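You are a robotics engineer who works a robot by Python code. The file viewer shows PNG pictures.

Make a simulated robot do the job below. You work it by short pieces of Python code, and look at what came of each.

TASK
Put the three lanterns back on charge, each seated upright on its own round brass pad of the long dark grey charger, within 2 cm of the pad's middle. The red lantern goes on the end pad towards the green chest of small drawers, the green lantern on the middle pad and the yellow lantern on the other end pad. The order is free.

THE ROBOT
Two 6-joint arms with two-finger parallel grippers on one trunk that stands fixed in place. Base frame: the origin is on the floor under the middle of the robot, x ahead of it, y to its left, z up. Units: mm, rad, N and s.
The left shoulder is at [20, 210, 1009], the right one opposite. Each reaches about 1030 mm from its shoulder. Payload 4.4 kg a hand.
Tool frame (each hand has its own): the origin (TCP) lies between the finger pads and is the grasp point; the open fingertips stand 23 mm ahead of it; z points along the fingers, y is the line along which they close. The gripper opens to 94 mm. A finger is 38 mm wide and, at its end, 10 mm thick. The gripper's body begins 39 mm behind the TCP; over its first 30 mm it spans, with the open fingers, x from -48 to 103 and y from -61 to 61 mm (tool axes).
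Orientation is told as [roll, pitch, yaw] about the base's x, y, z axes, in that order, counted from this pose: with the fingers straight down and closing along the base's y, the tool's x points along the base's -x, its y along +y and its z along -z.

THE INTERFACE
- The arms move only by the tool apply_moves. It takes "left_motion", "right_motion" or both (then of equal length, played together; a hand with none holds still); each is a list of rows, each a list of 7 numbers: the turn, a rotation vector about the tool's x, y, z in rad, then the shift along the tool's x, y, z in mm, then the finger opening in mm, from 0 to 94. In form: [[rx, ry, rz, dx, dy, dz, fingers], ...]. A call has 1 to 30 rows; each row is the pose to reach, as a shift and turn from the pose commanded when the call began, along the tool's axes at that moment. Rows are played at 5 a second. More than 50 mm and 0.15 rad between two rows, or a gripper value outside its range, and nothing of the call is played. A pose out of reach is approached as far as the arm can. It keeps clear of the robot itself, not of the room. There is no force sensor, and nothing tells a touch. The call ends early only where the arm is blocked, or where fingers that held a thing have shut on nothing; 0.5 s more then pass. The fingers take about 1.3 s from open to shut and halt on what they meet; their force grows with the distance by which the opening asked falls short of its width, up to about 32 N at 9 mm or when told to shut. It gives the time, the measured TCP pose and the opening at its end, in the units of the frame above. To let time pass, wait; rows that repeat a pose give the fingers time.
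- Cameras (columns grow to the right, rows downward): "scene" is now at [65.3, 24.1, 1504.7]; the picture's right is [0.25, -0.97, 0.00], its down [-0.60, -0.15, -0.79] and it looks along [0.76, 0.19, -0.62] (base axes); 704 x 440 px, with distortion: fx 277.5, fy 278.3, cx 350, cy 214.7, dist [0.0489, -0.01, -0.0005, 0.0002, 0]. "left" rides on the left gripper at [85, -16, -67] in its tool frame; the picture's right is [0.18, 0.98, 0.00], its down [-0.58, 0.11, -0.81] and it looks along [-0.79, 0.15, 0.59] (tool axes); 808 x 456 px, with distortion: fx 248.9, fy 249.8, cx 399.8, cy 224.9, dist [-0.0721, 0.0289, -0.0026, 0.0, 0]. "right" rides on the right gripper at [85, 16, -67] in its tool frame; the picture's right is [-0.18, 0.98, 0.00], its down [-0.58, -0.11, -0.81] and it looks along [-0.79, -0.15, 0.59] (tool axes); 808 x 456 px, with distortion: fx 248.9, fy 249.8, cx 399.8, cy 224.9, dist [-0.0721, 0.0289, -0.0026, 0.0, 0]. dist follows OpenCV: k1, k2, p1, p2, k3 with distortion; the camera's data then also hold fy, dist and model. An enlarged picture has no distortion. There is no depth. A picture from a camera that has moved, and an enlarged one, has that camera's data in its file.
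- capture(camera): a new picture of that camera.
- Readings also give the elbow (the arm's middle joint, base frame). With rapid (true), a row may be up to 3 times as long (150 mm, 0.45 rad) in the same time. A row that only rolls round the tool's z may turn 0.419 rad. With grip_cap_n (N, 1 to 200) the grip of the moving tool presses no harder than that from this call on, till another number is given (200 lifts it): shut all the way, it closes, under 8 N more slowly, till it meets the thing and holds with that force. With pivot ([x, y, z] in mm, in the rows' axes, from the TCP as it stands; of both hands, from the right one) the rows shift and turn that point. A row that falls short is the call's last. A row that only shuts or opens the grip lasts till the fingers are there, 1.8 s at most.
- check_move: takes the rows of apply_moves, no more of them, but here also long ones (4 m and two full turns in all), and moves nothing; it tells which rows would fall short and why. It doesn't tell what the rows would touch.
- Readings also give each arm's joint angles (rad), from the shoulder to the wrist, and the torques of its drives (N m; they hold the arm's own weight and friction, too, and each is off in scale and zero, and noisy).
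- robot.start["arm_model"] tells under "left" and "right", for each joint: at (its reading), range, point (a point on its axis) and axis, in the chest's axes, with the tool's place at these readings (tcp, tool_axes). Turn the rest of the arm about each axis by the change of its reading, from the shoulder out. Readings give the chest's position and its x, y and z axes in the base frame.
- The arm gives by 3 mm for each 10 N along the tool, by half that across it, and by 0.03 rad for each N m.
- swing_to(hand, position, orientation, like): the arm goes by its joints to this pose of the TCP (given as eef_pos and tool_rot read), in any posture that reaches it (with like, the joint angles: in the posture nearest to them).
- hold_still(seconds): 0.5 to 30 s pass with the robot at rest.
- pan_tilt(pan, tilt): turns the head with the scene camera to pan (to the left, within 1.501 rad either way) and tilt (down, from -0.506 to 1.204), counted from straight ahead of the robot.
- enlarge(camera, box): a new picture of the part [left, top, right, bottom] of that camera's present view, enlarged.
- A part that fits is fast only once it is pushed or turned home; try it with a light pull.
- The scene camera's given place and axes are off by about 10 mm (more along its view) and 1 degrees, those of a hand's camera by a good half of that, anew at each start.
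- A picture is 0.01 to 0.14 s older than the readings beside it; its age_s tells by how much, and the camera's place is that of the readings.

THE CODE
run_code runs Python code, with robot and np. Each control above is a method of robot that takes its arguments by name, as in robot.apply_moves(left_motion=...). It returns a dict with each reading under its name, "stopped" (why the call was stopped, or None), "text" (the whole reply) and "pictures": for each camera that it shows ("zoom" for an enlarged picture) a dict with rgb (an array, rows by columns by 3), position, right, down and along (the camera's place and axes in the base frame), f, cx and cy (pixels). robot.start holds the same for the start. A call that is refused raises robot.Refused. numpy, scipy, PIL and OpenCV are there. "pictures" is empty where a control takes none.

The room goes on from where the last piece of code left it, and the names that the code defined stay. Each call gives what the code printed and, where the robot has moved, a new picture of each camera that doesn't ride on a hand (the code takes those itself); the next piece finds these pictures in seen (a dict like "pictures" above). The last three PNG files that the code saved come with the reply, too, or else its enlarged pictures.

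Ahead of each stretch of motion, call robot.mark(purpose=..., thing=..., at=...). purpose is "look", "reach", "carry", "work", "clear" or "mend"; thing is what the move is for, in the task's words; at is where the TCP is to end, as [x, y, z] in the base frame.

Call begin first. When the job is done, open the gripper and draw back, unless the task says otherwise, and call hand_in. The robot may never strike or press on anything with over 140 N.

Request:
begin()

```text
The code runs in /workdir/runs/start0.
t: 0.0
left_eef_pos: [592.5, 317.7, 1231.4]
left_tool_rot: [-0.002, 0.001, 0.001]
left_finger_gap: 93.9
left_joint angles: [-0.178, 0.337, 0.0, 1.447, -0.347, 1.429, 0.239]
left_joint torques: [-8.66, -21.57, 0.02, -10.53, -1.12, -0.1, -0.08]
left_elbow: [212.4, 325.3, 1422.6]
right_eef_pos: [584.4, -228.7, 1233.2]
right_tool_rot: [0.001, 0.0, -0.001]
right_finger_gap: 94.1
right_joint angles: [-0.325, 0.353, 0.0, 1.504, -0.335, 1.408, 0.4]
right_joint torques: [-9.25, -20.59, 1.73, -8.56, -0.53, 0.15, 0.32]
right_elbow: [210.1, -296.5, 1429.8]
chest position: [-0.3, 0.2, 1008.3]
chest axes: [[1.0, 0.0, 0.0], [0.0, 1.0, 0.0], [0.0, 0.0, 1.0]]
head pan, tilt: [0.248, 0.663]
at 0 s; pictures: scene
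```

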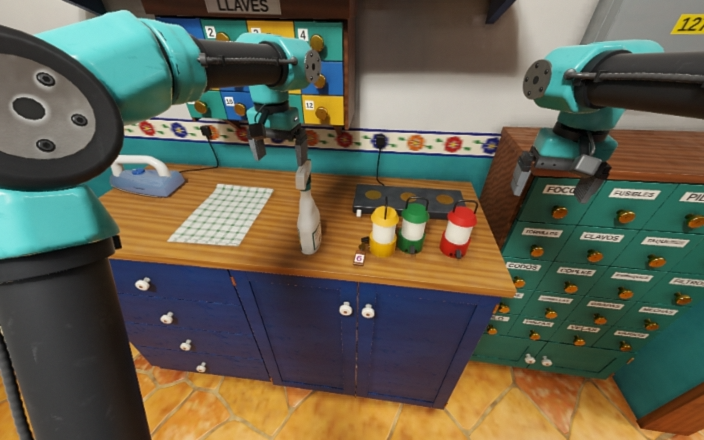

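```python
from PIL import Image
import json
print(robot.start.keys())
print(robot.start['arm_model'])
s=robot.start['pictures']['scene']
print({k:v for k,v in s.items() if k!='rgb'})
z=robot.enlarge(camera='scene',box=[335,165,505,275])
print(z['text'])
zz=z['pictures']['zoom']; print({k:v for k,v in zz.items() if k!='rgb'}, zz['rgb'].shape)
Image.fromarray(zz['rgb']).save('z.png')
L=robot.capture(camera='left')['pictures']['left'];R=robot.capture(camera='right')['pictures']['right']
Image.fromarray(L['rgb']).save('L.png');Image.fromarray(R['rgb']).save('R.png')
print({k:v for k,v in L.items() if k!='rgb'});print({k:v for k,v in R.items() if k!='rgb'})
```

```text
dict_keys(['stopped', 'text', 't', 'left_eef_pos', 'left_tool_rot', 'left_finger_gap', 'left_joint angles', 'left_joint torques', 'left_elbow', 'right_eef_pos', 'right_tool_rot', 'right_finger_gap', 'right_joint angles', 'right_joint torques', 'right_elbow', 'chest position', 'chest axes', 'head pan, tilt', 'pictures', 'arm_model'])
{'left': {'at': [-0.17872, 0.33737, 0.0, 1.4467, -0.3468, 1.43012, 0.23946], 'range': [[-2.25147, 2.25147], [-1.46608, 2.05949], [0.0, 0.0], [0.03491, 2.56563], [-2.86234, 2.86234], [-2.00713, 2.00713], [-3.00197, 3.00197]], 'point': [[20.0, 148.4, -167.7], [20.0, 209.6, 0.0], [65.7, 247.3, 127.2], [210.4, 324.0, 413.5], [333.0, 308.3, 435.2], [592.0, 317.5, 400.0], [592.1, 317.4, 330.0]], 'axis': [[0.0, 0.3429, 0.9394], [0.1777, 0.9244, -0.3374], [0.0, 0.0, 0.0], [0.1777, 0.9244, -0.3374], [-0.9618, 0.2358, 0.1394], [0.238, 0.9713, -0.001], [-0.0005, 0.0012, 1.0]], 'slides': [False, False, False, False, False, False, False], 'tcp': [592.1, 317.3, 223.0], 'tool_axes': [[-1.0, 0.0008, -0.0005], [0.0008, 1.0, -0.0012], [0.0005, -0.0012, -1.0]]}, 'right': {'at': [-0.32393, 0.35256, 0.0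, 1.50517, -0.33563, 1.409, 0.39933], 'range': [[-2.25147, 2.25147], [-1.46608, 2.05949], [0.0, 0.0], [0.03491, 2.56563], [-2.86234, 2.86234], [-2.00713, 2.00713], [-3.00197, 3.00197]], 'point': [[20.0, -148.4, -167.7], [20.0, -209.6, 0.0], [65.9, -240.3, 129.0], [209.5, -295.4, 420.8], [328.3, -260.0, 439.9], [584.8, -228.4, 399.3], [584.8, -228.3, 329.3]], 'axis': [[0.0, 0.3429, -0.9394], [-0.3184, 0.8905, 0.3251], [0.0, 0.0, 0.0], [-0.3184, 0.8905, 0.3251], [0.9092, 0.3839, -0.1611], [-0.3889, 0.9213, 0.0], [0.0, 0.0001, -1.0]], 'slides': [False, False, False, False, False, False, False], 'tcp': [584.8, -228.3, 222.3], 'tool_axes': [[-1.0, -0.0001, 0.0], [-0.0001, 1.0, 0.0001], [0.0, 0.0001, -1.0]]}}
{'position': array([  65.3,   24.1, 1504.7]), 'right': array([ 0.2451, -0.9695,  0.    ]), 'down': array([-0.5964, -0.1508, -0.7884]), 'along': array([ 0.7644,  0.1932, -0.6151]), 'f': 277.5, 'cx': 350.0, 'cy': 214.7, 'fy': 278.3, 'dist': array([ 0.0489, -0.01  , -0.0005,  0.0002,  0.    ]), 'model': 'radial', 'age_s': 0.039}
4.03 times; it has an f, cx and cy of its own
{'position': array([  65.3,   24.1, 1504.7]), 'right': array([ 0.2451, -0.9695,  0.    ]), 'down': array([-0.5964, -0.1508, -0.7884]), 'along': array([ 0.7644,  0.1932, -0.6151]), 'f': 1119.4, 'cx': 73.9, 'cy': 199.3, 'age_s': 0.039} (442, 704, 3)
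{'position': array([ 507.7,  302.5, 1299.8]), 'right': array([-0.1834,  0.9831, -0.0024]), 'down': array([0.5818, 0.1106, 0.8058]), 'along': array([ 0.7925,  0.1463, -0.5922]), 'f': 248.9, 'cx': 399.8, 'cy': 224.9, 'fy': 249.8, 'dist': array([-0.0721,  0.0289, -0.0026,  0.    ,  0.    ]), 'model': 'radial', 'age_s': 0.03}
{'position': array([ 499.4, -212.9, 1296.5]), 'right': array([ 1.839e-01,  9.829e-01, -1.000e-04]), 'down': array([ 0.5805, -0.1085,  0.807 ]), 'along': array([ 0.7933, -0.1485, -0.5906]), 'f': 248.9, 'cx': 399.8, 'cy': 224.9, 'fy': 249.8, 'dist': array([-0.0721,  0.0289, -0.0026,  0.    ,  0.    ]), 'model': 'radial', 'age_s': 0.018}
at 0 s; pictures: z.png, L.png, R.png
```

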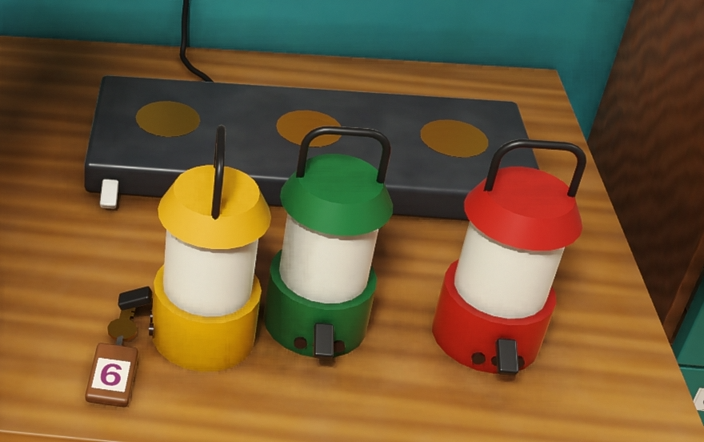

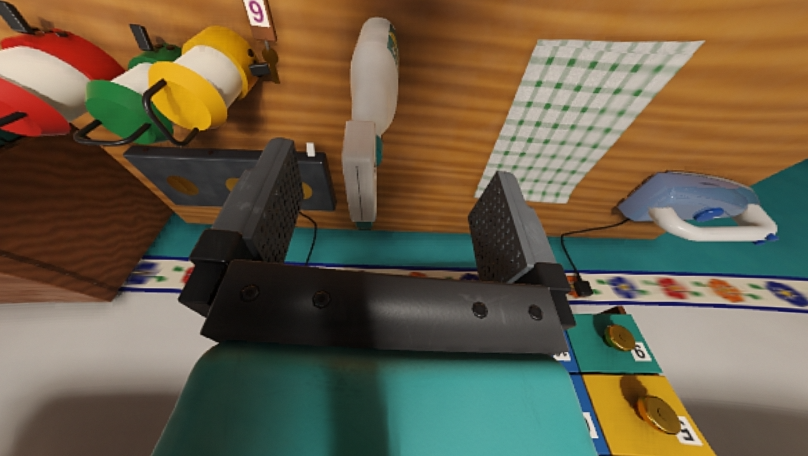

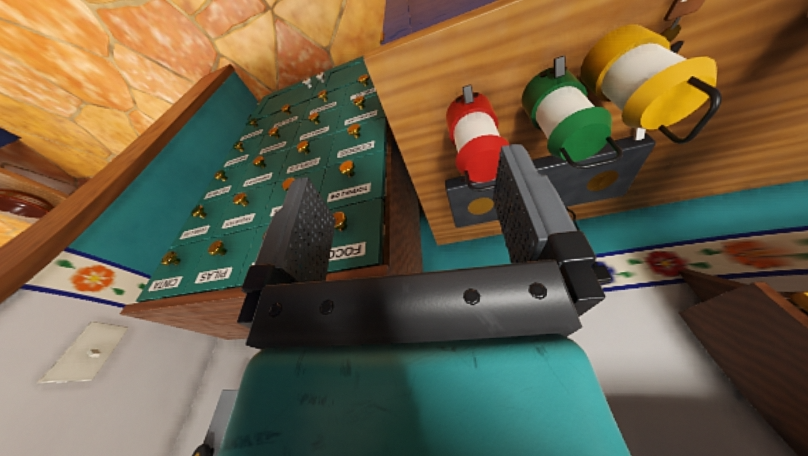

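```python
import cv2
from scipy.spatial.transform import Rotation as Rot
def ray(c,u,v):
    if 'dist' in c:
        K=np.array([[c['f'],0,c['cx']],[0,c.get('fy',c['f']),c['cy']],[0,0,1]])
        p=cv2.undistortPointsIter(np.array([[[u,v]]],float),K,np.array(c['dist']),None,None,(3,100,1e-9))[0,0]
    else: p=[(u-c['cx'])/c['f'],(v-c['cy'])/c['f']]
    d=c['right']*p[0]+c['down']*p[1]+c['along']
    return np.array(c['position']),d/np.linalg.norm(d)
def proj(c,P):
    P=np.atleast_2d(P)-c['position']
    q=np.stack([P@c['right'],P@c['down'],P@c['along']],1)
    K=np.array([[c['f'],0,c['cx']],[0,c.get('fy',c['f']),c['cy']],[0,0,1]])
    return cv2.projectPoints(q,np.zeros(3),np.zeros(3),K,np.array(c.get('dist',np.zeros(5))))[0][:,0]
def tri(*rays):
    A=np.zeros((3,3));b=np.zeros(3)
    for o,d in rays:
        M=np.eye(3)-np.outer(d,d);A+=M;b+=M@o
    P=np.linalg.solve(A,b)
    return P.round(1),[round(float(np.linalg.norm(np.cross(P-o,d))),1) for o,d in rays]
def onz(c,u,v,z):
    o,d=ray(c,u,v);return (o+d*(z-o[2])/d[2]).round(1)
def zoom(cam,box,name):
    p=robot.enlarge(camera=cam,box=box)['pictures']['zoom'];Image.fromarray(p['rgb']).save(name);return p
S0=s;Z0=zz;L0=L;R0=R
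ZL=zoom('left',[0,0,360,230],'ZL.png')
ZR=zoom('right',[420,0,760,240],'ZR.png')
ZS=zoom('scene',[350,188,484,272],'ZS.png')
for p in (ZL,ZR,ZS): print(p['rgb'].shape,p['f'],p['cx'],p['cy'],p['along'])
```

```text
(455, 808, 3) 474.7 821.4 442.4 [ 0.7925  0.1463 -0.5922]
(455, 808, 3) 455.5 49.1 424.6 [ 0.7933 -0.1485 -0.5906]
(442, 704, 3) 1464.7 2.1 140.3 [ 0.7644  0.1932 -0.6151]
at 0 s; pictures: ZL.png, ZR.png, ZS.png
```

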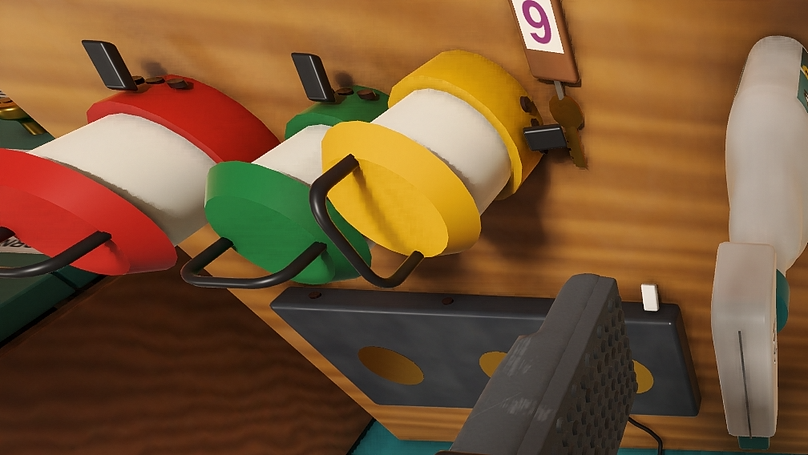

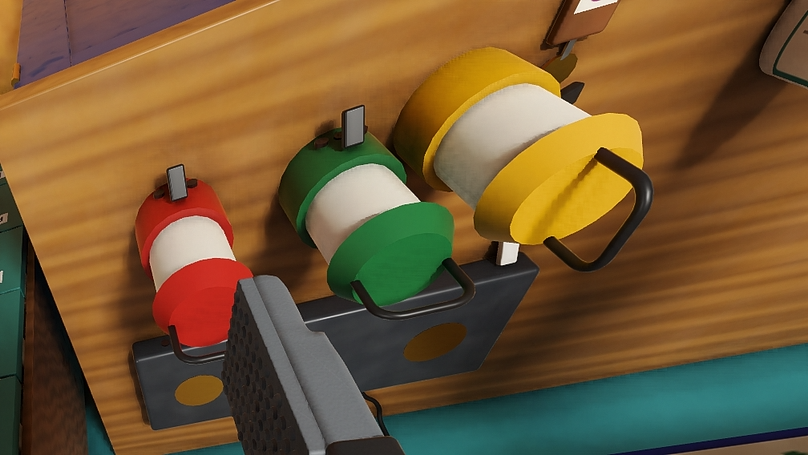

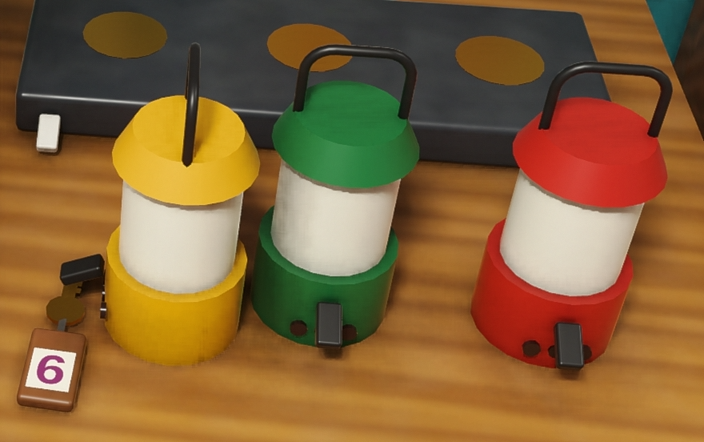

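```python
obs={
'Ynear':[(ZS,188,163),(ZL,352,160),(ZR,602,154)],
'Yfar':[(ZL,418,256),(ZR,549,241)],
'Gl':[(ZS,299,109),(ZL,322,247),(ZR,448,263)],
'Gr':[(ZS,404,117),(ZL,228,242),(ZR,356,284)],
'Rl':[(ZS,544,127),(ZL,106,236)],
'Rr':[(ZS,653,135),(ZR,172,328)],
'padR':[(ZS,499.5,60),(ZL,391,365),(ZR,199,390)],
'padY':[(ZS,125,35),(ZR,434,342)],
'wsw':[(ZS,48,132),(ZL,651,297),(ZR,508,252)],
'chFL':[(ZS,17,97),(ZL,679,306),(ZR,539,267)],
'chBR':[(Z0,516,102),(ZL,376,403),(ZR,152,430)],
'chBL':[(Z0,104,77),(ZL,699,414),(ZR,480,371)],
'chFR':[(ZL,271,305),(ZR,131,362)],
'keyhead':[(ZS,66,311),(ZL,565,113),(ZR,561,67)],
'tabBR':[(Z0,557,69),(ZL,397,438)],
'Gsw':[(ZS,329,326),(ZL,309,75),(ZR,353,125)],
'Rsw':[(ZS,570,347),(ZL,105,64),(ZR,176,182)],
}
for k,v in obs.items(): print(k,*tri(*[ray(*o) for o in v]))
```

```text
Ynear [ 670.8   73.4 1022.2] [3.0, 2.0, 1.9]
Yfar [ 727.5   78.6 1022.5] [0.3, 0.3]
Gl [ 732.6   22.5 1022.4] [1.6, 1.0, 1.1]
Gr [ 739.5  -33.6 1022.3] [1.4, 0.8, 1.0]
Rl [ 748.7 -106.3 1022.1] [0.2, 0.2]
Rr [ 758.6 -163.  1020.9] [1.0, 1.0]
padR [ 971.2 -106.5  915.2] [1.3, 2.0, 1.2]
padY [940.1 153.5 913. ] [1.3, 1.3]
wsw [840.5 186.1 892.6] [2.2, 2.0, 1.4]
chFL [848.7 212.5 905.1] [6.9, 11.5, 5.2]
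chBR [1054.9 -166.   911. ] [1.8, 2.9, 1.9]
chBL [1002.2  231.6  910.7] [2.0, 3.3, 1.9]
chFR [ 910.2 -189.   907.3] [2.3, 2.3]
keyhead [682.5 138.2 886.1] [2.5, 1.6, 1.5]
tabBR [1192.5 -225.   873.3] [3.2, 3.2]
Gsw [680.3 -13.8 913.9] [3.0, 1.9, 2.1]
Rsw [ 698.4 -143.7  913.4] [2.0, 1.2, 1.9]
at 0 s; pictures: none, as the robot has not moved
```

```python
ZS2=zoom('scene',[260,90,420,270],'a.png')
ZL2=zoom('left',[60,60,220,160],'b.png')
ZR2=zoom('right',[545,60,735,175],'c.png')
```

```text
at 0 s; pictures: a.png, b.png, c.png
```

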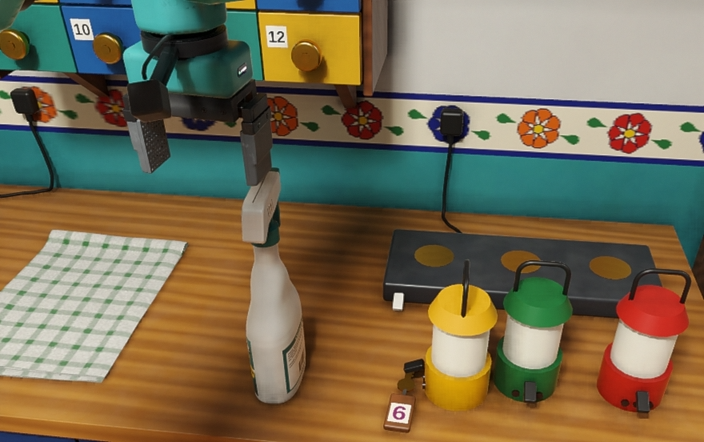

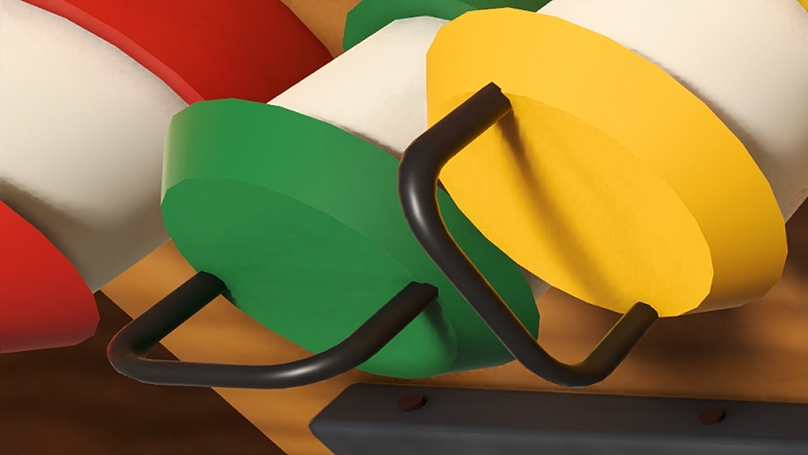

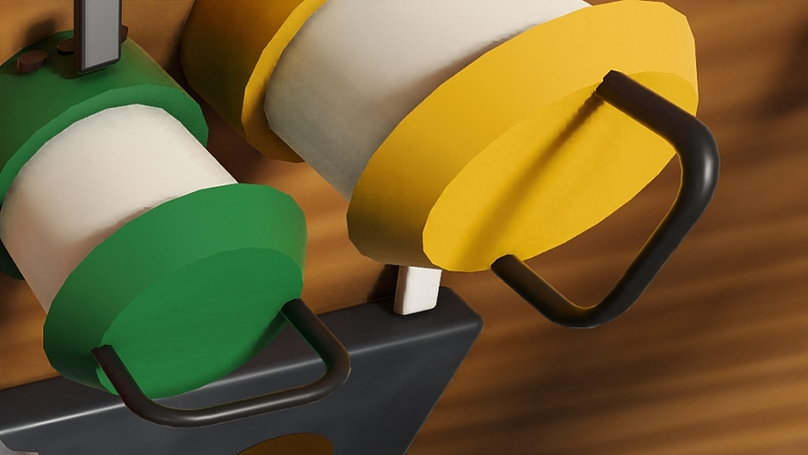

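```python
from scipy.optimize import least_squares
for p in (S0,Z0,ZS,ZS2): p['id']='S'
for p in (L0,ZL,ZL2): p['id']='L'
for p in (R0,ZR,ZR2): p['id']='R'
obs['Ynear']=[(ZS,188,161),(ZL2,499,98),(ZR2,611,86)]
obs['Yfar']=[(ZL2,646,312),(ZR2,504,264)]
obs['Gl']=[(ZS,299,108),(ZL2,424,292),(ZR2,293,308)]
obs['Gr']=[(ZS,404,116),(ZL2,211,283),(ZR2,103,353)]
obs['Rl']=[(ZS,544,126),(ZL,105,237)]
obs['Rr']=[(ZS,653,134),(ZR,172,328)]
obs.pop('chFL',None)
def adj(c,x):
    c=dict(c);A=np.stack([c['right'],c['down'],c['along']],1)
    U,_,Vt=np.linalg.svd(A);A=U@Vt
    c['position']=np.array(c['position'])+A@x[:3]
    B=A@Rot.from_rotvec(x[3:6]).as_matrix()
    c['right'],c['down'],c['along']=B.T
    return c
sig={'S':np.array([6,6,12,.012,.012,.012]),'L':np.array([3.5,3.5,6,.007,.007,.007]),'R':np.array([3.5,3.5,6,.007,.007,.007])}
def BA(obs):
    ks=list(obs);P0=np.array([tri(*[ray(*o) for o in obs[k]])[0] for k in ks])
    def res(x):
        cam={n:x[6*i:6*i+6]*sig[n] for i,n in enumerate('SLR')};P=x[18:].reshape(-1,3);r=list(x[:18])
        for k,p in zip(ks,P):
            for c,u,v in obs[k]:
                r+=list((proj(adj(c,cam[c['id']]),p)[0]-[u,v])/(2.5 if k.startswith('ch') or 'sw' in k else 1.2))
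        D=dict(zip(ks,P));zs=np.array([D[k][2] for k in ['Ynear','Yfar','Gl','Gr','Rl','Rr']])
        r+=list((zs-zs.mean())/.4);r.append((D['padR'][2]-D['padY'][2])/.2)
        return np.array(r)
    o=least_squares(res,np.r_[np.zeros(18),P0.ravel()],loss='soft_l1')
    x=o.x;print('cost',o.cost)
    return {n:x[6*i:6*i+6]*sig[n] for i,n in enumerate('SLR')},dict(zip(ks,x[18:].reshape(-1,3)))
CAM,PT=BA(obs)
np.set_printoptions(precision=4,suppress=True)
print(CAM)
for k in PT: print(k,PT[k].round(1))
def A(c): return adj(c,CAM[c['id']])
def lantern(cx,cy,ztop,yaw,H=141,hh=36,span=28.3):
    t=np.linspace(0,2*np.pi,60);cs=[]
    for r,z in [(39,-H),(39,-H+48),(41,-19),(29,0)]:
        cs.append(np.stack([cx+r*np.cos(t),cy+r*np.sin(t),0*t+ztop+z],1))
    d=np.array([np.cos(yaw),np.sin(yaw),0]);c=np.array([cx,cy,ztop]);e=np.array([0,0,1.])
    cs.append(np.array([c-span*d,c-span*d+hh*e,c+span*d+hh*e,c+span*d]))
    return cs
def overlay(c,curves,name):
    im=c['rgb'].copy();cc=A(c)
    for q in curves:
        cv2.polylines(im,[(proj(cc,q)*8).astype(np.int32)],False,(0,255,255),1,cv2.LINE_AA,3)
    Image.fromarray(im).save(name)
LAN={}
for n,(a,b) in {'Y':('Ynear','Yfar'),'G':('Gr','Gl'),'R':('Rr','Rl')}.items():
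    m=(PT[a]+PT[b])/2;d=PT[b]-PT[a];LAN[n]=(*m,np.arctan2(d[1],d[0]));print(n,m,np.degrees(LAN[n][3]),np.linalg.norm(d))
cur=sum([lantern(*v) for v in LAN.values()],[])
overlay(ZS,cur,'a.png');overlay(ZL,cur,'b.png');overlay(ZR,cur,'c.png')
```

```text
cost 8.969652909057064
{'S': array([ 9.1385, -2.9546,  3.9877, -0.0046, -0.0076, -0.0039]), 'L': array([ 1.6931, -1.3239,  1.4265, -0.004 , -0.0019, -0.0014]), 'R': array([-0.0807,  0.2833, -3.0073,  0.0021, -0.0036,  0.0039])}
Ynear [ 671.9   73.3 1022.1]
Yfar [ 727.8   80.6 1022.3]
Gl [ 732.7   22.3 1022.2]
Gr [ 740.2  -33.8 1022.3]
Rl [ 750.8 -106.9 1022. ]
Rr [ 757.4 -163.1 1022.2]
padR [ 974.  -106.8  913. ]
padY [939.2 152.9 913. ]
wsw [841.6 186.3 891.6]
chBR [1057.6 -166.2  908.9]
chBL [1003.2  231.9  909.2]
chFR [ 912.3 -190.1  905.2]
keyhead [682.5 138.3 886.3]
tabBR [1189.5 -221.1  875.6]
Gsw [680.7 -13.8 913.9]
Rsw [ 698.9 -143.5  913. ]
Y [ 699.8384   76.9461 1022.1602] 7.494370583848877 56.359327261110494
G [ 736.4646   -5.7601 1022.2601] 97.57990846953612 56.62409115180723
R [ 754.1142 -134.9838 1022.0841] 96.63362449574906 56.61438888538265
at 0 s; pictures: a.png, b.png, c.png
```

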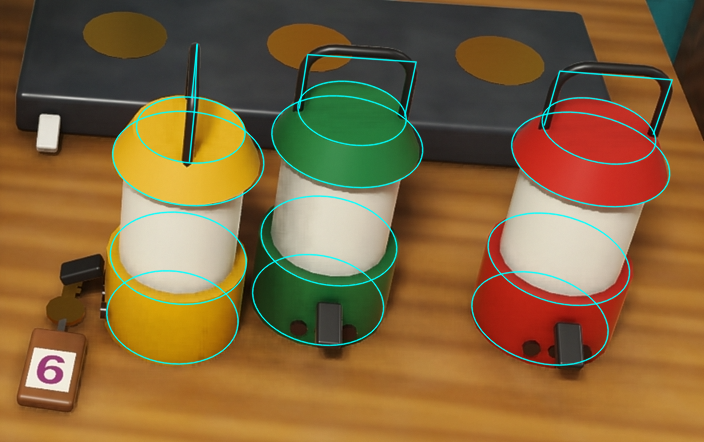

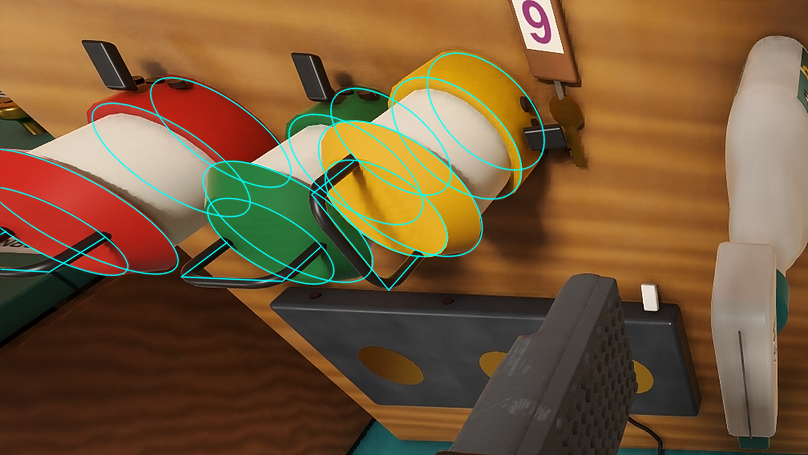

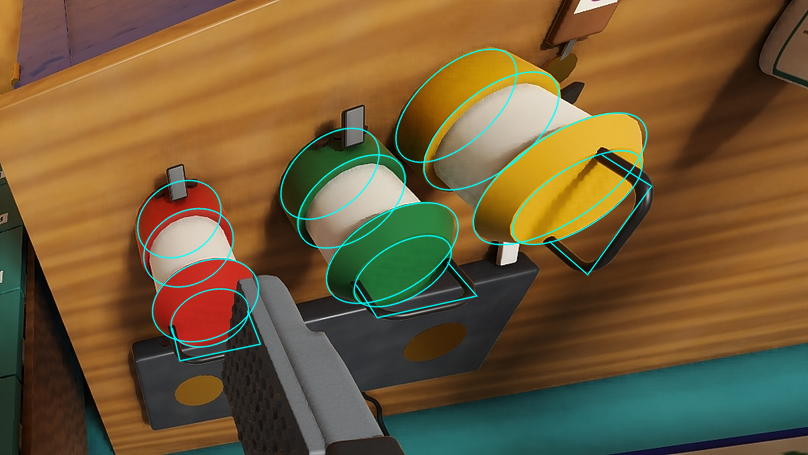

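```python
def T(*o): return tri(*[ray(A(c),u,v) for c,u,v in o])
print('cloth',T((ZS2,102,381),(L0,539,40)),T((ZS2,187,242),(L0,474,197)),T((ZS2,52,231),(L0,567,203)))
print('bottle base',onz(A(ZS2),275,385,883))
print('bottle head',T((ZS2,253,243),(ZL,746,243)),T((ZS2,270,171),(ZL,750,433)),T((ZS2,252,208),(ZL,740,330)))
print('tag',T((ZS,86,335),(ZL,533,79),(ZR,546,46)),T((ZS,31,328),(ZL,581,85)))
print('cab corner',T((ZS2,372,95),(R0,682,312)))
print('chest top front-left',T((S0,531,175),(R0,388,276)))
print('table front right',onz(A(S0),516,292,883),onz(A(R0),364,58,883))
print('mid pad',onz(A(ZS),309.5,47.5,913),(PT['padR']+PT['padY'])/2)
AM=robot.start['arm_model'];CH=np.array(robot.start['chest position'])
def fk(h,q):
    m=AM[h];Rm=np.eye(3);t=np.zeros(3);pts=[]
    for i in range(7):
        p=np.array(m['point'][i]);a=np.array(m['axis'][i]);pts.append(Rm@p+t+CH)
        if np.linalg.norm(a)<.5: continue
        Ri=Rot.from_rotvec(a/np.linalg.norm(a)*(q[i]-m['at'][i])).as_matrix()
        t=t+Rm@(p-Ri@p);Rm=Rm@Ri
    return Rm@np.array(m['tcp'])+t+CH,Rm@np.array(m['tool_axes']).T,np.array(pts)
R_0=np.diag([-1.,1,-1])
def rpy2R(r): return Rot.from_euler('xyz',r).as_matrix()@R_0
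def ori(pitch,yaw): return rpy2R([0,-np.radians(pitch),np.radians(yaw)])
def ik(h,P,Rm,q0):
    idx=[0,1,3,4,5,6];rg=np.array(AM[h]['range'])[idx]
    def f(x):
        q=np.zeros(7);q[idx]=x;p,r,_=fk(h,q);return np.r_[p-P,300*Rot.from_matrix(r@Rm.T).as_rotvec()]
    o=least_squares(f,np.clip(np.array(q0)[idx],rg[:,0]+1e-3,rg[:,1]-1e-3),bounds=(rg[:,0],rg[:,1]));q=np.zeros(7);q[idx]=o.x
    return q,np.linalg.norm(o.fun)
print(ori(60,0))
PAD={'Y':PT['padY'],'R':PT['padR'],'G':(PT['padR']+PT['padY'])/2}
for pitch in (50,55,60,65,70):
  for h,n in (('left','Y'),('right','Y'),('left','G'),('right','G'),('right','R')):
    q,e=ik(h,np.array([*LAN[n][:2],1053]),ori(pitch,7.5),AM[h]['at'])
    q2,e2=ik(h,np.array([*PAD[n][:2],1105]),ori(pitch,7.5),q)
    print(pitch,h,n,q.round(2),round(e,1),q2.round(2),round(e2,1),fk(h,q)[2][3].round(),fk(h,q2)[2][3].round())
```

```text
cloth (array([591.5, 516.7, 886.8]), [1.6, 1.6]) (array([920.8, 564.8, 881.9]), [0.7, 0.7]) (array([875.7, 786.5, 899.3]), [4.1, 4.1])
bottle base [643.9 300.6 883. ]
bottle head (array([ 622.8,  293.3, 1113. ]), [0.9, 0.9]) (array([ 702.6,  302.8, 1153.5]), [0.6, 0.6]) (array([ 638.5,  295.9, 1147. ]), [2.4, 2.4])
tag (array([666.3, 120.9, 885.3]), [1.6, 0.7, 1.2]) (array([662.9, 154.3, 887.2]), [0.2, 0.2])
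cab corner (array([1097.1,  280.5, 1124.6]), [31.7, 31.7])
chest top front-left (array([ 894.4, -309. , 1099.1]), [10.6, 10.6])
table front right [ 627.5 -289.5  883. ] [ 630.1 -292.4  883. ]
mid pad [956.4  23.4 913. ] [956.621   23.0244 912.9821]
[[-0.5    0.     0.866]
 [ 0.     1.     0.   ]
 [-0.866  0.    -0.5  ]]
50 left Y [-0.29  0.6   0.    2.   -2.03  0.62  2.12] 0.0 [-0.22  1.    0.    0.96 -1.05  0.58  0.93] 0.0 [ 306.  253. 1377.] [ 425.  198. 1245.]
50 right Y [-0.47  0.73  0.    1.86 -1.99  0.52  2.03] 0.0 [-0.53  1.39  0.    0.34 -0.76  0.77  0.61] 27.8 [ 327. -174. 1362.] [ 424.   -4. 1130.]
50 left G [-0.41  0.74  0.    1.81 -1.83  0.66  2.  ] 0.0 [-0.37  1.33  0.    0.35 -0.85  0.86  0.71] 1.5 [ 338.  188. 1353.] [ 451.   76. 1135.]
50 right G [-0.32  0.7   0.    1.85 -2.08  0.42  1.99] 0.0 [-0.4   1.33  0.    0.32 -0.62  0.79  0.39] 5.7 [ 334. -226. 1357.] [ 448.  -65. 1136.]
50 right R [-0.1   0.61  0.    1.85 -2.29  0.27  2.03] 0.0 [-0.26  1.28  0.    0.29 -0.46  0.79  0.16] 1.3 [ 320. -304. 1356.] [ 464. -131. 1139.]
55 left Y [-0.27  0.61  0.    2.02 -2.2   0.67  2.26] 0.0 [-0.2   0.97  0.    1.08 -1.33  0.48  1.19] 0.0 [ 310.  257. 1374.] [ 420.  213. 1253.]
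55 right Y [-0.44  0.74  0.    1.88 -2.2   0.57  2.2 ] 0.0 [-0.52  1.4   0.    0.36 -0.84  0.7   0.67] 16.8 [ 331. -179. 1358.] [ 425.   -5. 1126.]
55 left G [-0.39  0.75  0.    1.84 -2.01  0.7   2.15] 0.0 [-0.35  1.19  0.    0.7  -1.13  0.67  1.02] 0.0 [ 341.  193. 1350.] [ 442.  109. 1187.]
55 right G [-0.29  0.7   0.    1.86 -2.33  0.47  2.2 ] 0.0 [-0.38  1.23  0.    0.6  -0.81  0.57  0.6 ] 0.0 [ 337. -233. 1353.] [ 441.  -90. 1178.]
55 right R [-0.07  0.62  0.    1.84 -2.61  0.31  2.32] 0.0 [-0.25  1.14  0.    0.65 -0.64  0.51  0.36] 0.0 [ 323. -312. 1352.] [ 448. -162. 1194.]
60 left Y [-0.26  0.62  0.    2.04 -2.34  0.74  2.37] 0.0 [-0.17  0.95  0.    1.15 -1.65  0.43  1.5 ] 0.0 [ 314.  260. 1370.] [ 418.  229. 1256.]
60 right Y [-0.43  0.74  0.    1.9  -2.36  0.63  2.34] 0.0 [-0.51  1.41  0.    0.37 -0.95  0.63  0.76] 6.5 [ 335. -183. 1355.] [ 428.   -6. 1120.]
60 left G [-0.38  0.75  0.    1.86 -2.16  0.76  2.27] 0.0 [-0.33  1.15  0.    0.85 -1.4   0.58  1.29] 0.0 [ 345.  196. 1347.] [ 439.  127. 1203.]
60 right G [-0.27  0.7   0.    1.87 -2.51  0.53  2.36] 0.0 [-0.36  1.16  0.    0.81 -1.15  0.41  0.94] 0.0 [ 341. -238. 1349.] [ 437. -114. 1202.]
60 right R [-0.21  0.64  0.    1.59  1.18 -0.27 -1.42] 0.0 [-0.11  1.1   0.    0.6   2.67 -0.43 -3.  ] 16.6 [ 324. -269. 1361.] [ 452. -226. 1190.]
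65 left Y [-0.24  0.63  0.    2.05 -2.46  0.82  2.46] 0.0 [-0.14  0.94  0.    1.2  -1.97  0.42  1.78] 0.0 [ 320.  261. 1366.] [ 418.  242. 1255.]
65 right Y [-0.41  0.75  0.    1.91 -2.5   0.71  2.44] 0.0 [-0.49  1.34  0.    0.58 -1.25  0.5   1.07] 0.0 [ 340. -184. 1350.] [ 430.  -28. 1147.]
65 left G [-0.37  0.76  0.    1.87 -2.28  0.83  2.37] 0.0 [-0.31  1.12  0.    0.94 -1.67  0.54  1.55] 0.0 [ 349.  197. 1342.] [ 438.  142. 1210.]
65 right G [-0.26  0.71  0.    1.88 -2.66  0.6   2.48] 0.0 [-0.32  1.13  0.    0.93 -1.6   0.32  1.37] 0.0 [ 345. -240. 1345.] [ 438. -137. 1209.]
65 right R [-0.06  0.63  0.    1.86 -2.86  0.47  2.55] 12.5 [-0.17  1.05  0.    0.99 -1.58  0.18  1.28] 0.0 [ 328. -313. 1347.] [ 439. -210. 1219.]
70 left Y [-0.23  0.65  0.    2.06 -2.55  0.91  2.53] 0.0 [-0.11  0.94  0.    1.21 -2.23  0.44  2.02] 0.0 [ 326.  262. 1360.] [ 419.  252. 1252.]
70 right Y [-0.4   0.77  0.    1.92 -2.6   0.79  2.53] 0.0 [-0.45  1.29  0.    0.74 -1.66  0.42  1.47] 0.0 [ 346. -185. 1345.] [ 434.  -52. 1164.]
70 left G [-0.35  0.78  0.    1.88 -2.39  0.91  2.44] 0.0 [-0.28  1.11  0.    0.99 -1.92  0.54  1.78] 0.0 [ 355.  198. 1337.] [ 440.  154. 1211.]
70 right G [-0.25  0.73  0.    1.89 -2.77  0.69  2.57] 0.0 [-0.28  1.12  0.    0.97 -2.03  0.29  1.78] 0.0 [ 350. -242. 1340.] [ 441. -155. 1208.]
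70 right R [-0.26  0.65  0.    1.74  0.53 -0.49 -0.75] 0.0 [-0.09  1.08  0.    0.69  2.65 -0.19 -3.  ] 2.6 [ 325. -254. 1362.] [ 450. -237. 1194.]
at 0 s; pictures: none, as the robot has not moved
```

```python
ZF=zoom('left',[420,150,620,310],'a.png');ZF['id']='L'
ZF2=zoom('left',[160,120,360,290],'b.png');ZF2['id']='L'
ZH=zoom('scene',[490,90,650,215],'c.png')
st=robot.start
Rl=rpy2R(st['left_tool_rot']);Pl=np.array(st['left_eef_pos'])
for Zp,y,nm in ((ZF,47,'a.png'),(ZF2,-47,'b.png')):
    cur=[]
    for x in (-19,0,19): cur.append(np.array([Pl+Rl@np.array([x,y,z]) for z in (-39,23)]))
    for z in (-39,-23,0,23): cur.append(np.array([Pl+Rl@np.array([x,y,z]) for x in (-19,19)]))
    overlay(Zp,cur,nm)
```

```text
at 0 s; pictures: c.png, a.png, b.png
```

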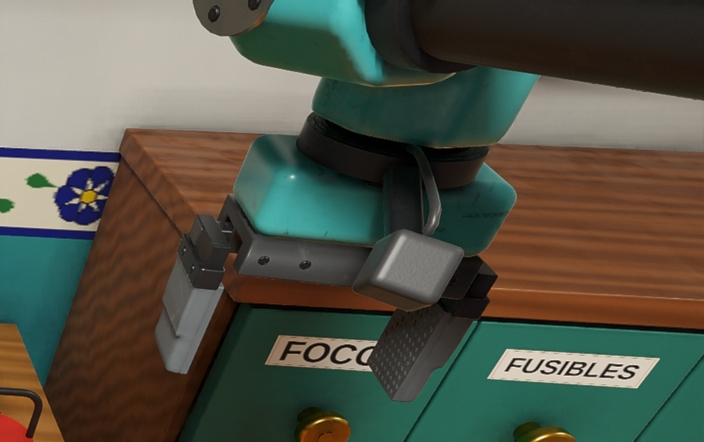

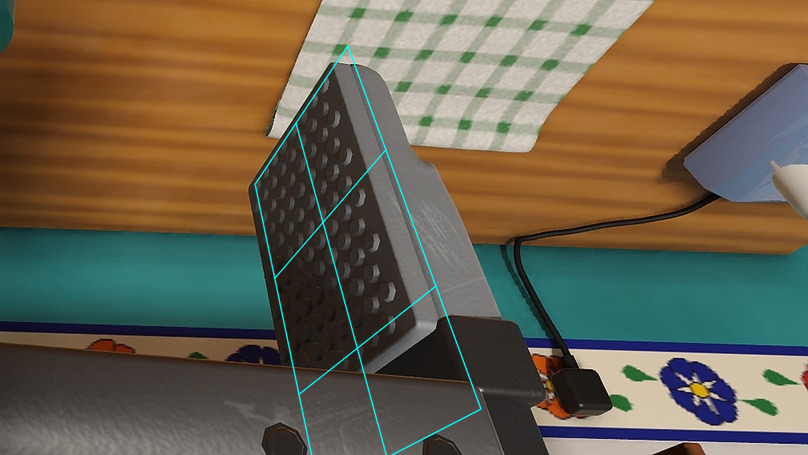

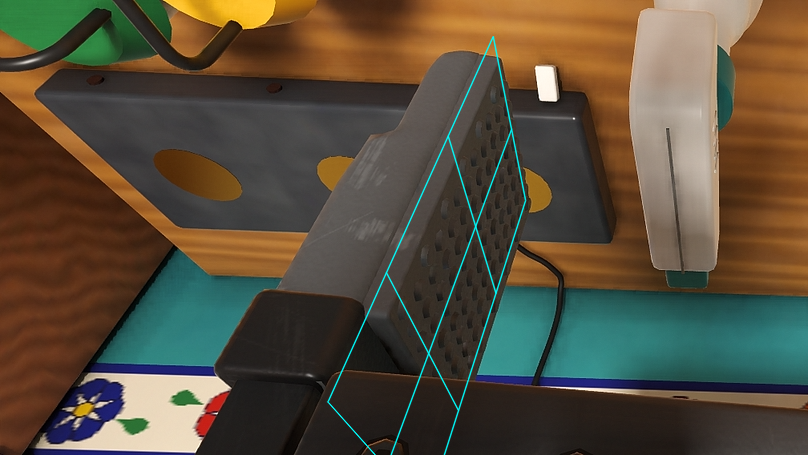

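```python
from scipy.special import comb
CMD={h:[np.array(st[h+'_eef_pos'],float),R_0.copy(),94.] for h in ('left','right')}
Q={h:np.array(st[h+'_joint angles']) for h in CMD}
def smooth(t): t=np.clip(t,0,1);return t*t*(3-2*t)
def plan(h,ctrl,R1,g1,n,rot_end=1.,start=None):
    P0,R0_,g0=start or CMD[h];C=np.array([P0]+list(ctrl),float);k=len(C)-1
    u=np.linspace(0,1,400);B=sum(comb(k,i)*(u**i*(1-u)**(k-i))[:,None]*C[i] for i in range(k+1))
    sl=np.r_[0,np.cumsum(np.linalg.norm(np.diff(B,axis=0),axis=1))];rv=Rot.from_matrix(R0_.T@R1).as_rotvec();out=[]
    for j in range(1,n+1):
        a=smooth(j/n);p=np.array([np.interp(a*sl[-1],sl,B[:,i]) for i in range(3)]);b=smooth(j/n/rot_end)
        out.append([p,R0_@Rot.from_rotvec(rv*b).as_matrix(),g0+(g1-g0)*b])
    return out
def rows(h,path):
    P0,R0_,_=CMD[h]
    return [[*map(float,Rot.from_matrix(R0_.T@r).as_rotvec()),*map(float,R0_.T@(p-P0)),float(g)] for p,r,g in path]
def go(**paths):
    r=robot.apply_moves(**{h+'_motion':rows(h,p) for h,p in paths.items()})
    for h,p in paths.items():
        CMD[h]=[p[-1][0].copy(),p[-1][1].copy(),p[-1][2]];Q[h]=np.array(r[h+'_joint angles'])
        print(h,'cmd',p[-1][0].round(1),'got',r[h+'_eef_pos'],np.degrees(r[h+'_tool_rot']).round(1),'gap',r[h+'_finger_gap'],'q',r[h+'_joint angles'],'tq',r[h+'_joint torques'])
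    print('t',r['t'],'stopped',r['stopped'])
    if r['stopped']: print(r['text']);raise RuntimeError('stopped')
    return r
HP=np.array([[x,y,z] for x in np.linspace(-48,48,5) for y in np.linspace(-65,65,6) for z in (-39,-70,-105,-150,-210)]+[[x,y,z] for x in (70,108) for y in (-40,0,40) for z in (-39,-65,-95)]+[[x,y,z] for x in (-19,19) for y in (-60,60) for z in (23,-10)])
def dbox(P,lo,hi): return np.linalg.norm(np.maximum(0,np.maximum(np.array(lo)-P,P-np.array(hi))),axis=1).min()
OBST={'bottle':([605,260,883],[685,340,1080]),'head':([615,278,1080],[710,320,1158]),'chest':([870,-900,0],[1300,-255,1130])}
def sim(h,path,q=None,show=True):
    q=Q[h] if q is None else q
    for p,r,g in path:
        q2,e=ik(h,p,r,q);pts=fk(h,q2)[2];W=p+HP@r.T;F=np.linspace(pts[3],pts[5],12)
        if show: print(p.round(),q2.round(2),'e%.1f dq%.2f'%(e,abs(q2-q).max()),{k:int(min(dbox(W,*b),dbox(F,*b)-55)) for k,b in OBST.items()})
        q=q2
    return q
PITCH=57
def fwd(yaw): return np.array([np.cos(np.radians(yaw)),np.sin(np.radians(yaw)),0])
UP=np.array([0,0,1.])
RY=ori(PITCH,7.5);GY=np.array([*LAN['Y'][:2],1056.5])-2*fwd(7.5)
preY=GY-45*fwd(7.5)+45*UP
pth=plan('left',[[590,150,1245],preY-50*fwd(7.5)+60*UP,preY],RY,50,16)
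sim('left',pth)
print(robot.check_move(left_motion=rows('left',pth))['text'])
```

```text
[ 592.  314. 1232.] [-0.19  0.34  0.    1.45 -0.35  1.42  0.25] e0.0 dq0.01 {'bottle': 128, 'head': 56, 'chest': 571}
[ 592.  304. 1232.] [-0.2   0.32  0.    1.48 -0.36  1.38  0.28] e0.0 dq0.04 {'bottle': 130, 'head': 62, 'chest': 563}
[ 592.  288. 1233.] [-0.23  0.31  0.    1.52 -0.38  1.32  0.33] e0.0 dq0.06 {'bottle': 132, 'head': 61, 'chest': 551}
[ 592.  267. 1233.] [-0.27  0.29  0.    1.58 -0.41  1.24  0.39] e0.0 dq0.08 {'bottle': 130, 'head': 55, 'chest': 534}
[ 593.  243. 1231.] [-0.32  0.28  0.    1.64 -0.46  1.15  0.48] e0.0 dq0.09 {'bottle': 127, 'head': 55, 'chest': 512}
[ 594.  216. 1227.] [-0.36  0.26  0.    1.71 -0.53  1.04  0.59] e0.0 dq0.11 {'bottle': 122, 'head': 53, 'chest': 488}
[ 595.  188. 1220.] [-0.41  0.26  0.    1.79 -0.63  0.94  0.73] e0.0 dq0.14 {'bottle': 115, 'head': 55, 'chest': 462}
[ 598.  159. 1210.] [-0.44  0.27  0.    1.88 -0.77  0.83  0.9 ] e0.0 dq0.17 {'bottle': 110, 'head': 68, 'chest': 435}
[ 602.  133. 1197.] [-0.46  0.28  0.    1.96 -0.96  0.73  1.12] e0.0 dq0.22 {'bottle': 110, 'head': 87, 'chest': 409}
[ 609.  110. 1180.] [-0.46  0.31  0.    2.03 -1.2   0.66  1.37] e0.0 dq0.25 {'bottle': 114, 'head': 107, 'chest': 384}
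[ 617.   92. 1161.] [-0.45  0.35  0.    2.08 -1.47  0.63  1.63] e0.0 dq0.26 {'bottle': 120, 'head': 123, 'chest': 363}
[ 626.   79. 1142.] [-0.42  0.39  0.    2.11 -1.71  0.63  1.86] e0.0 dq0.24 {'bottle': 124, 'head': 135, 'chest': 347}
[ 636.   73. 1125.] [-0.39  0.43  0.    2.12 -1.9   0.66  2.04] e0.0 dq0.19 {'bottle': 127, 'head': 142, 'chest': 335}
[ 645.   71. 1112.] [-0.37  0.46  0.    2.13 -2.03  0.69  2.15] e0.0 dq0.13 {'bottle': 128, 'head': 144, 'chest': 328}
[ 651.   71. 1104.] [-0.35  0.48  0.    2.12 -2.11  0.71  2.22] e0.0 dq0.08 {'bottle': 128, 'head': 143, 'chest': 325}
[ 653.   71. 1102.] [-0.34  0.49  0.    2.12 -2.14  0.71  2.24] e0.0 dq0.03 {'bottle': 128, 'head': 143, 'chest': 324}
every row is in reach
at 0 s; pictures: scene
```

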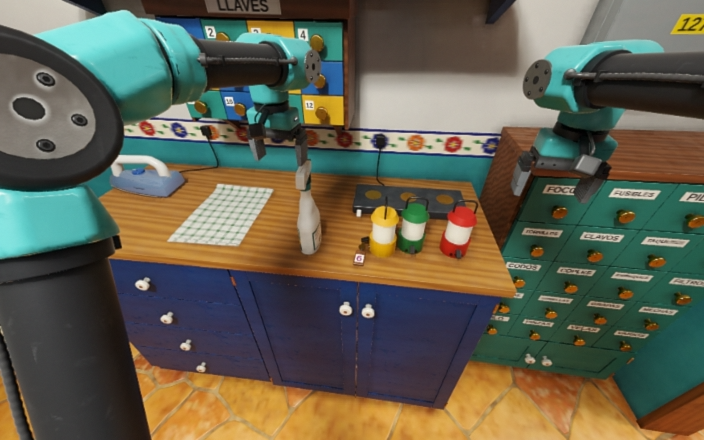

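```python
robot.mark(purpose='reach',thing='yellow lantern',at=GY.tolist())
r=go(left=pth)
def cap(cam,name):
    p=robot.capture(camera=cam)['pictures'][cam];p['id']=cam[0].upper();Image.fromarray(p['rgb']).save(name);return p
def zoom(cam,box,name):
    p=robot.enlarge(camera=cam,box=box)['pictures']['zoom'];p['id']=cam[0].upper();Image.fromarray(p['rgb']).save(name);return p
def pads(h,r):
    P=np.array(r[h+'_eef_pos']);Rm=rpy2R(r[h+'_tool_rot']);g=r[h+'_finger_gap']/2
    return [P+np.array([[-19,y,-23],[19,y,-23],[19,y,23],[-19,y,23],[-19,y,-23]])@Rm.T for y in (-g,g)]
cur=sum([lantern(*v,hh=37) for v in LAN.values()],[])+pads('left',r)
L1=cap('left','a.png');overlay(L1,lantern(*LAN['Y'],hh=37)[2:]+pads('left',r),'a.png')
p=zoom('right',[520,0,808,200],'b.png');overlay(p,cur,'b.png')
p=zoom('scene',[320,140,490,270],'c.png');overlay(p,cur,'c.png')
```

```text
left cmd [ 653.2   70.8 1101.5] got [652.8, 69.1, 1102.2] [ -0.1 -57.    7.4] gap 49.9 q [-0.342, 0.489, 0.0, 2.122, -2.143, 0.71, 2.243] tq [-9.52, -22.47, -0.08, -9.0, -0.2, 0.56, -0.19]
t 3.7 stopped None
at 4 s; pictures: scene, a.png, b.png, c.png
```

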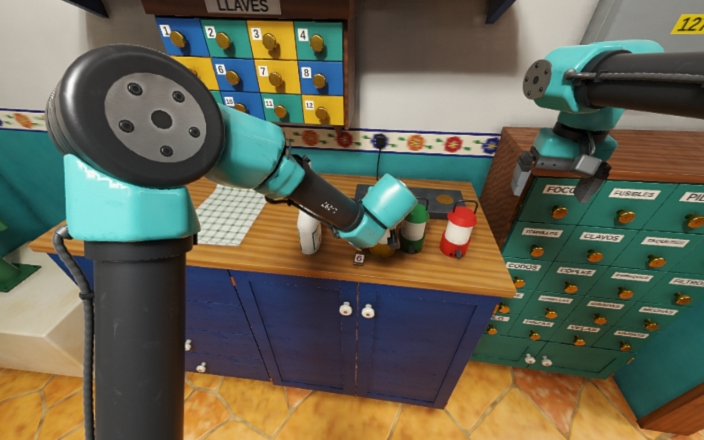

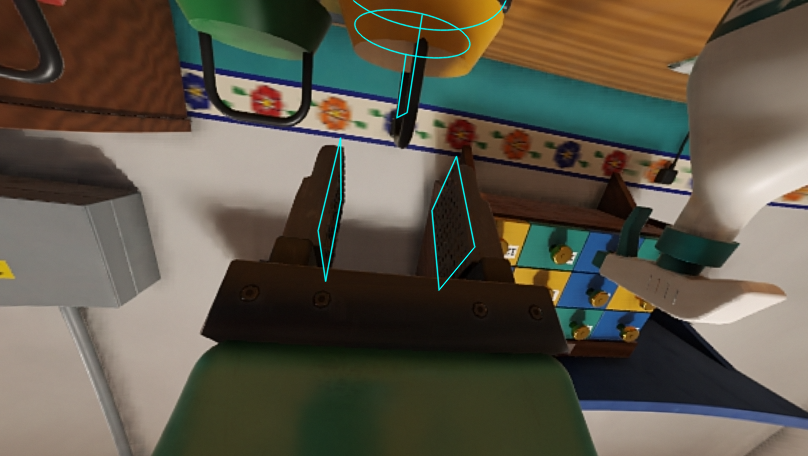

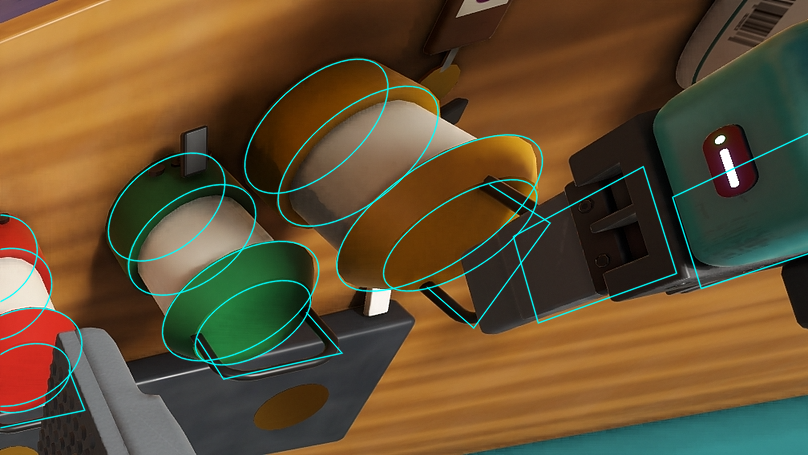

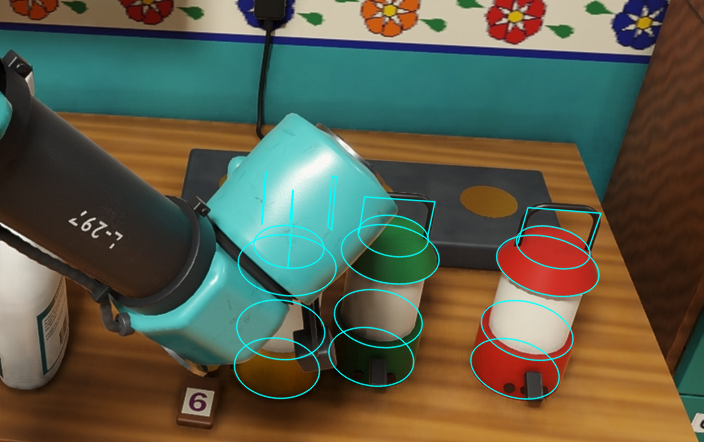

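```python
r1=r
ZL3=zoom('left',[160,0,520,190],'a.png')
ZL4=zoom('left',[0,0,340,190],'b.png')
ZR3=zoom('right',[660,30,808,160],'c.png')
print(L1['position'],L1['along'],L1['age_s'],ZL3['position'],ZL3['along'])
print(ZR3['position'],ZR3['along'],R0['position'],R0['along'])
```

```text
[ 553.8   42.8 1069. ] [0.9019 0.2644 0.3416] 0.016 [ 553.8   42.8 1069. ] [0.9019 0.2644 0.3416]
[ 499.4 -213.  1296.5] [ 0.7933 -0.1485 -0.5905] [ 499.4 -212.9 1296.5] [ 0.7933 -0.1485 -0.5906]
at 4 s; pictures: a.png, b.png, c.png
```

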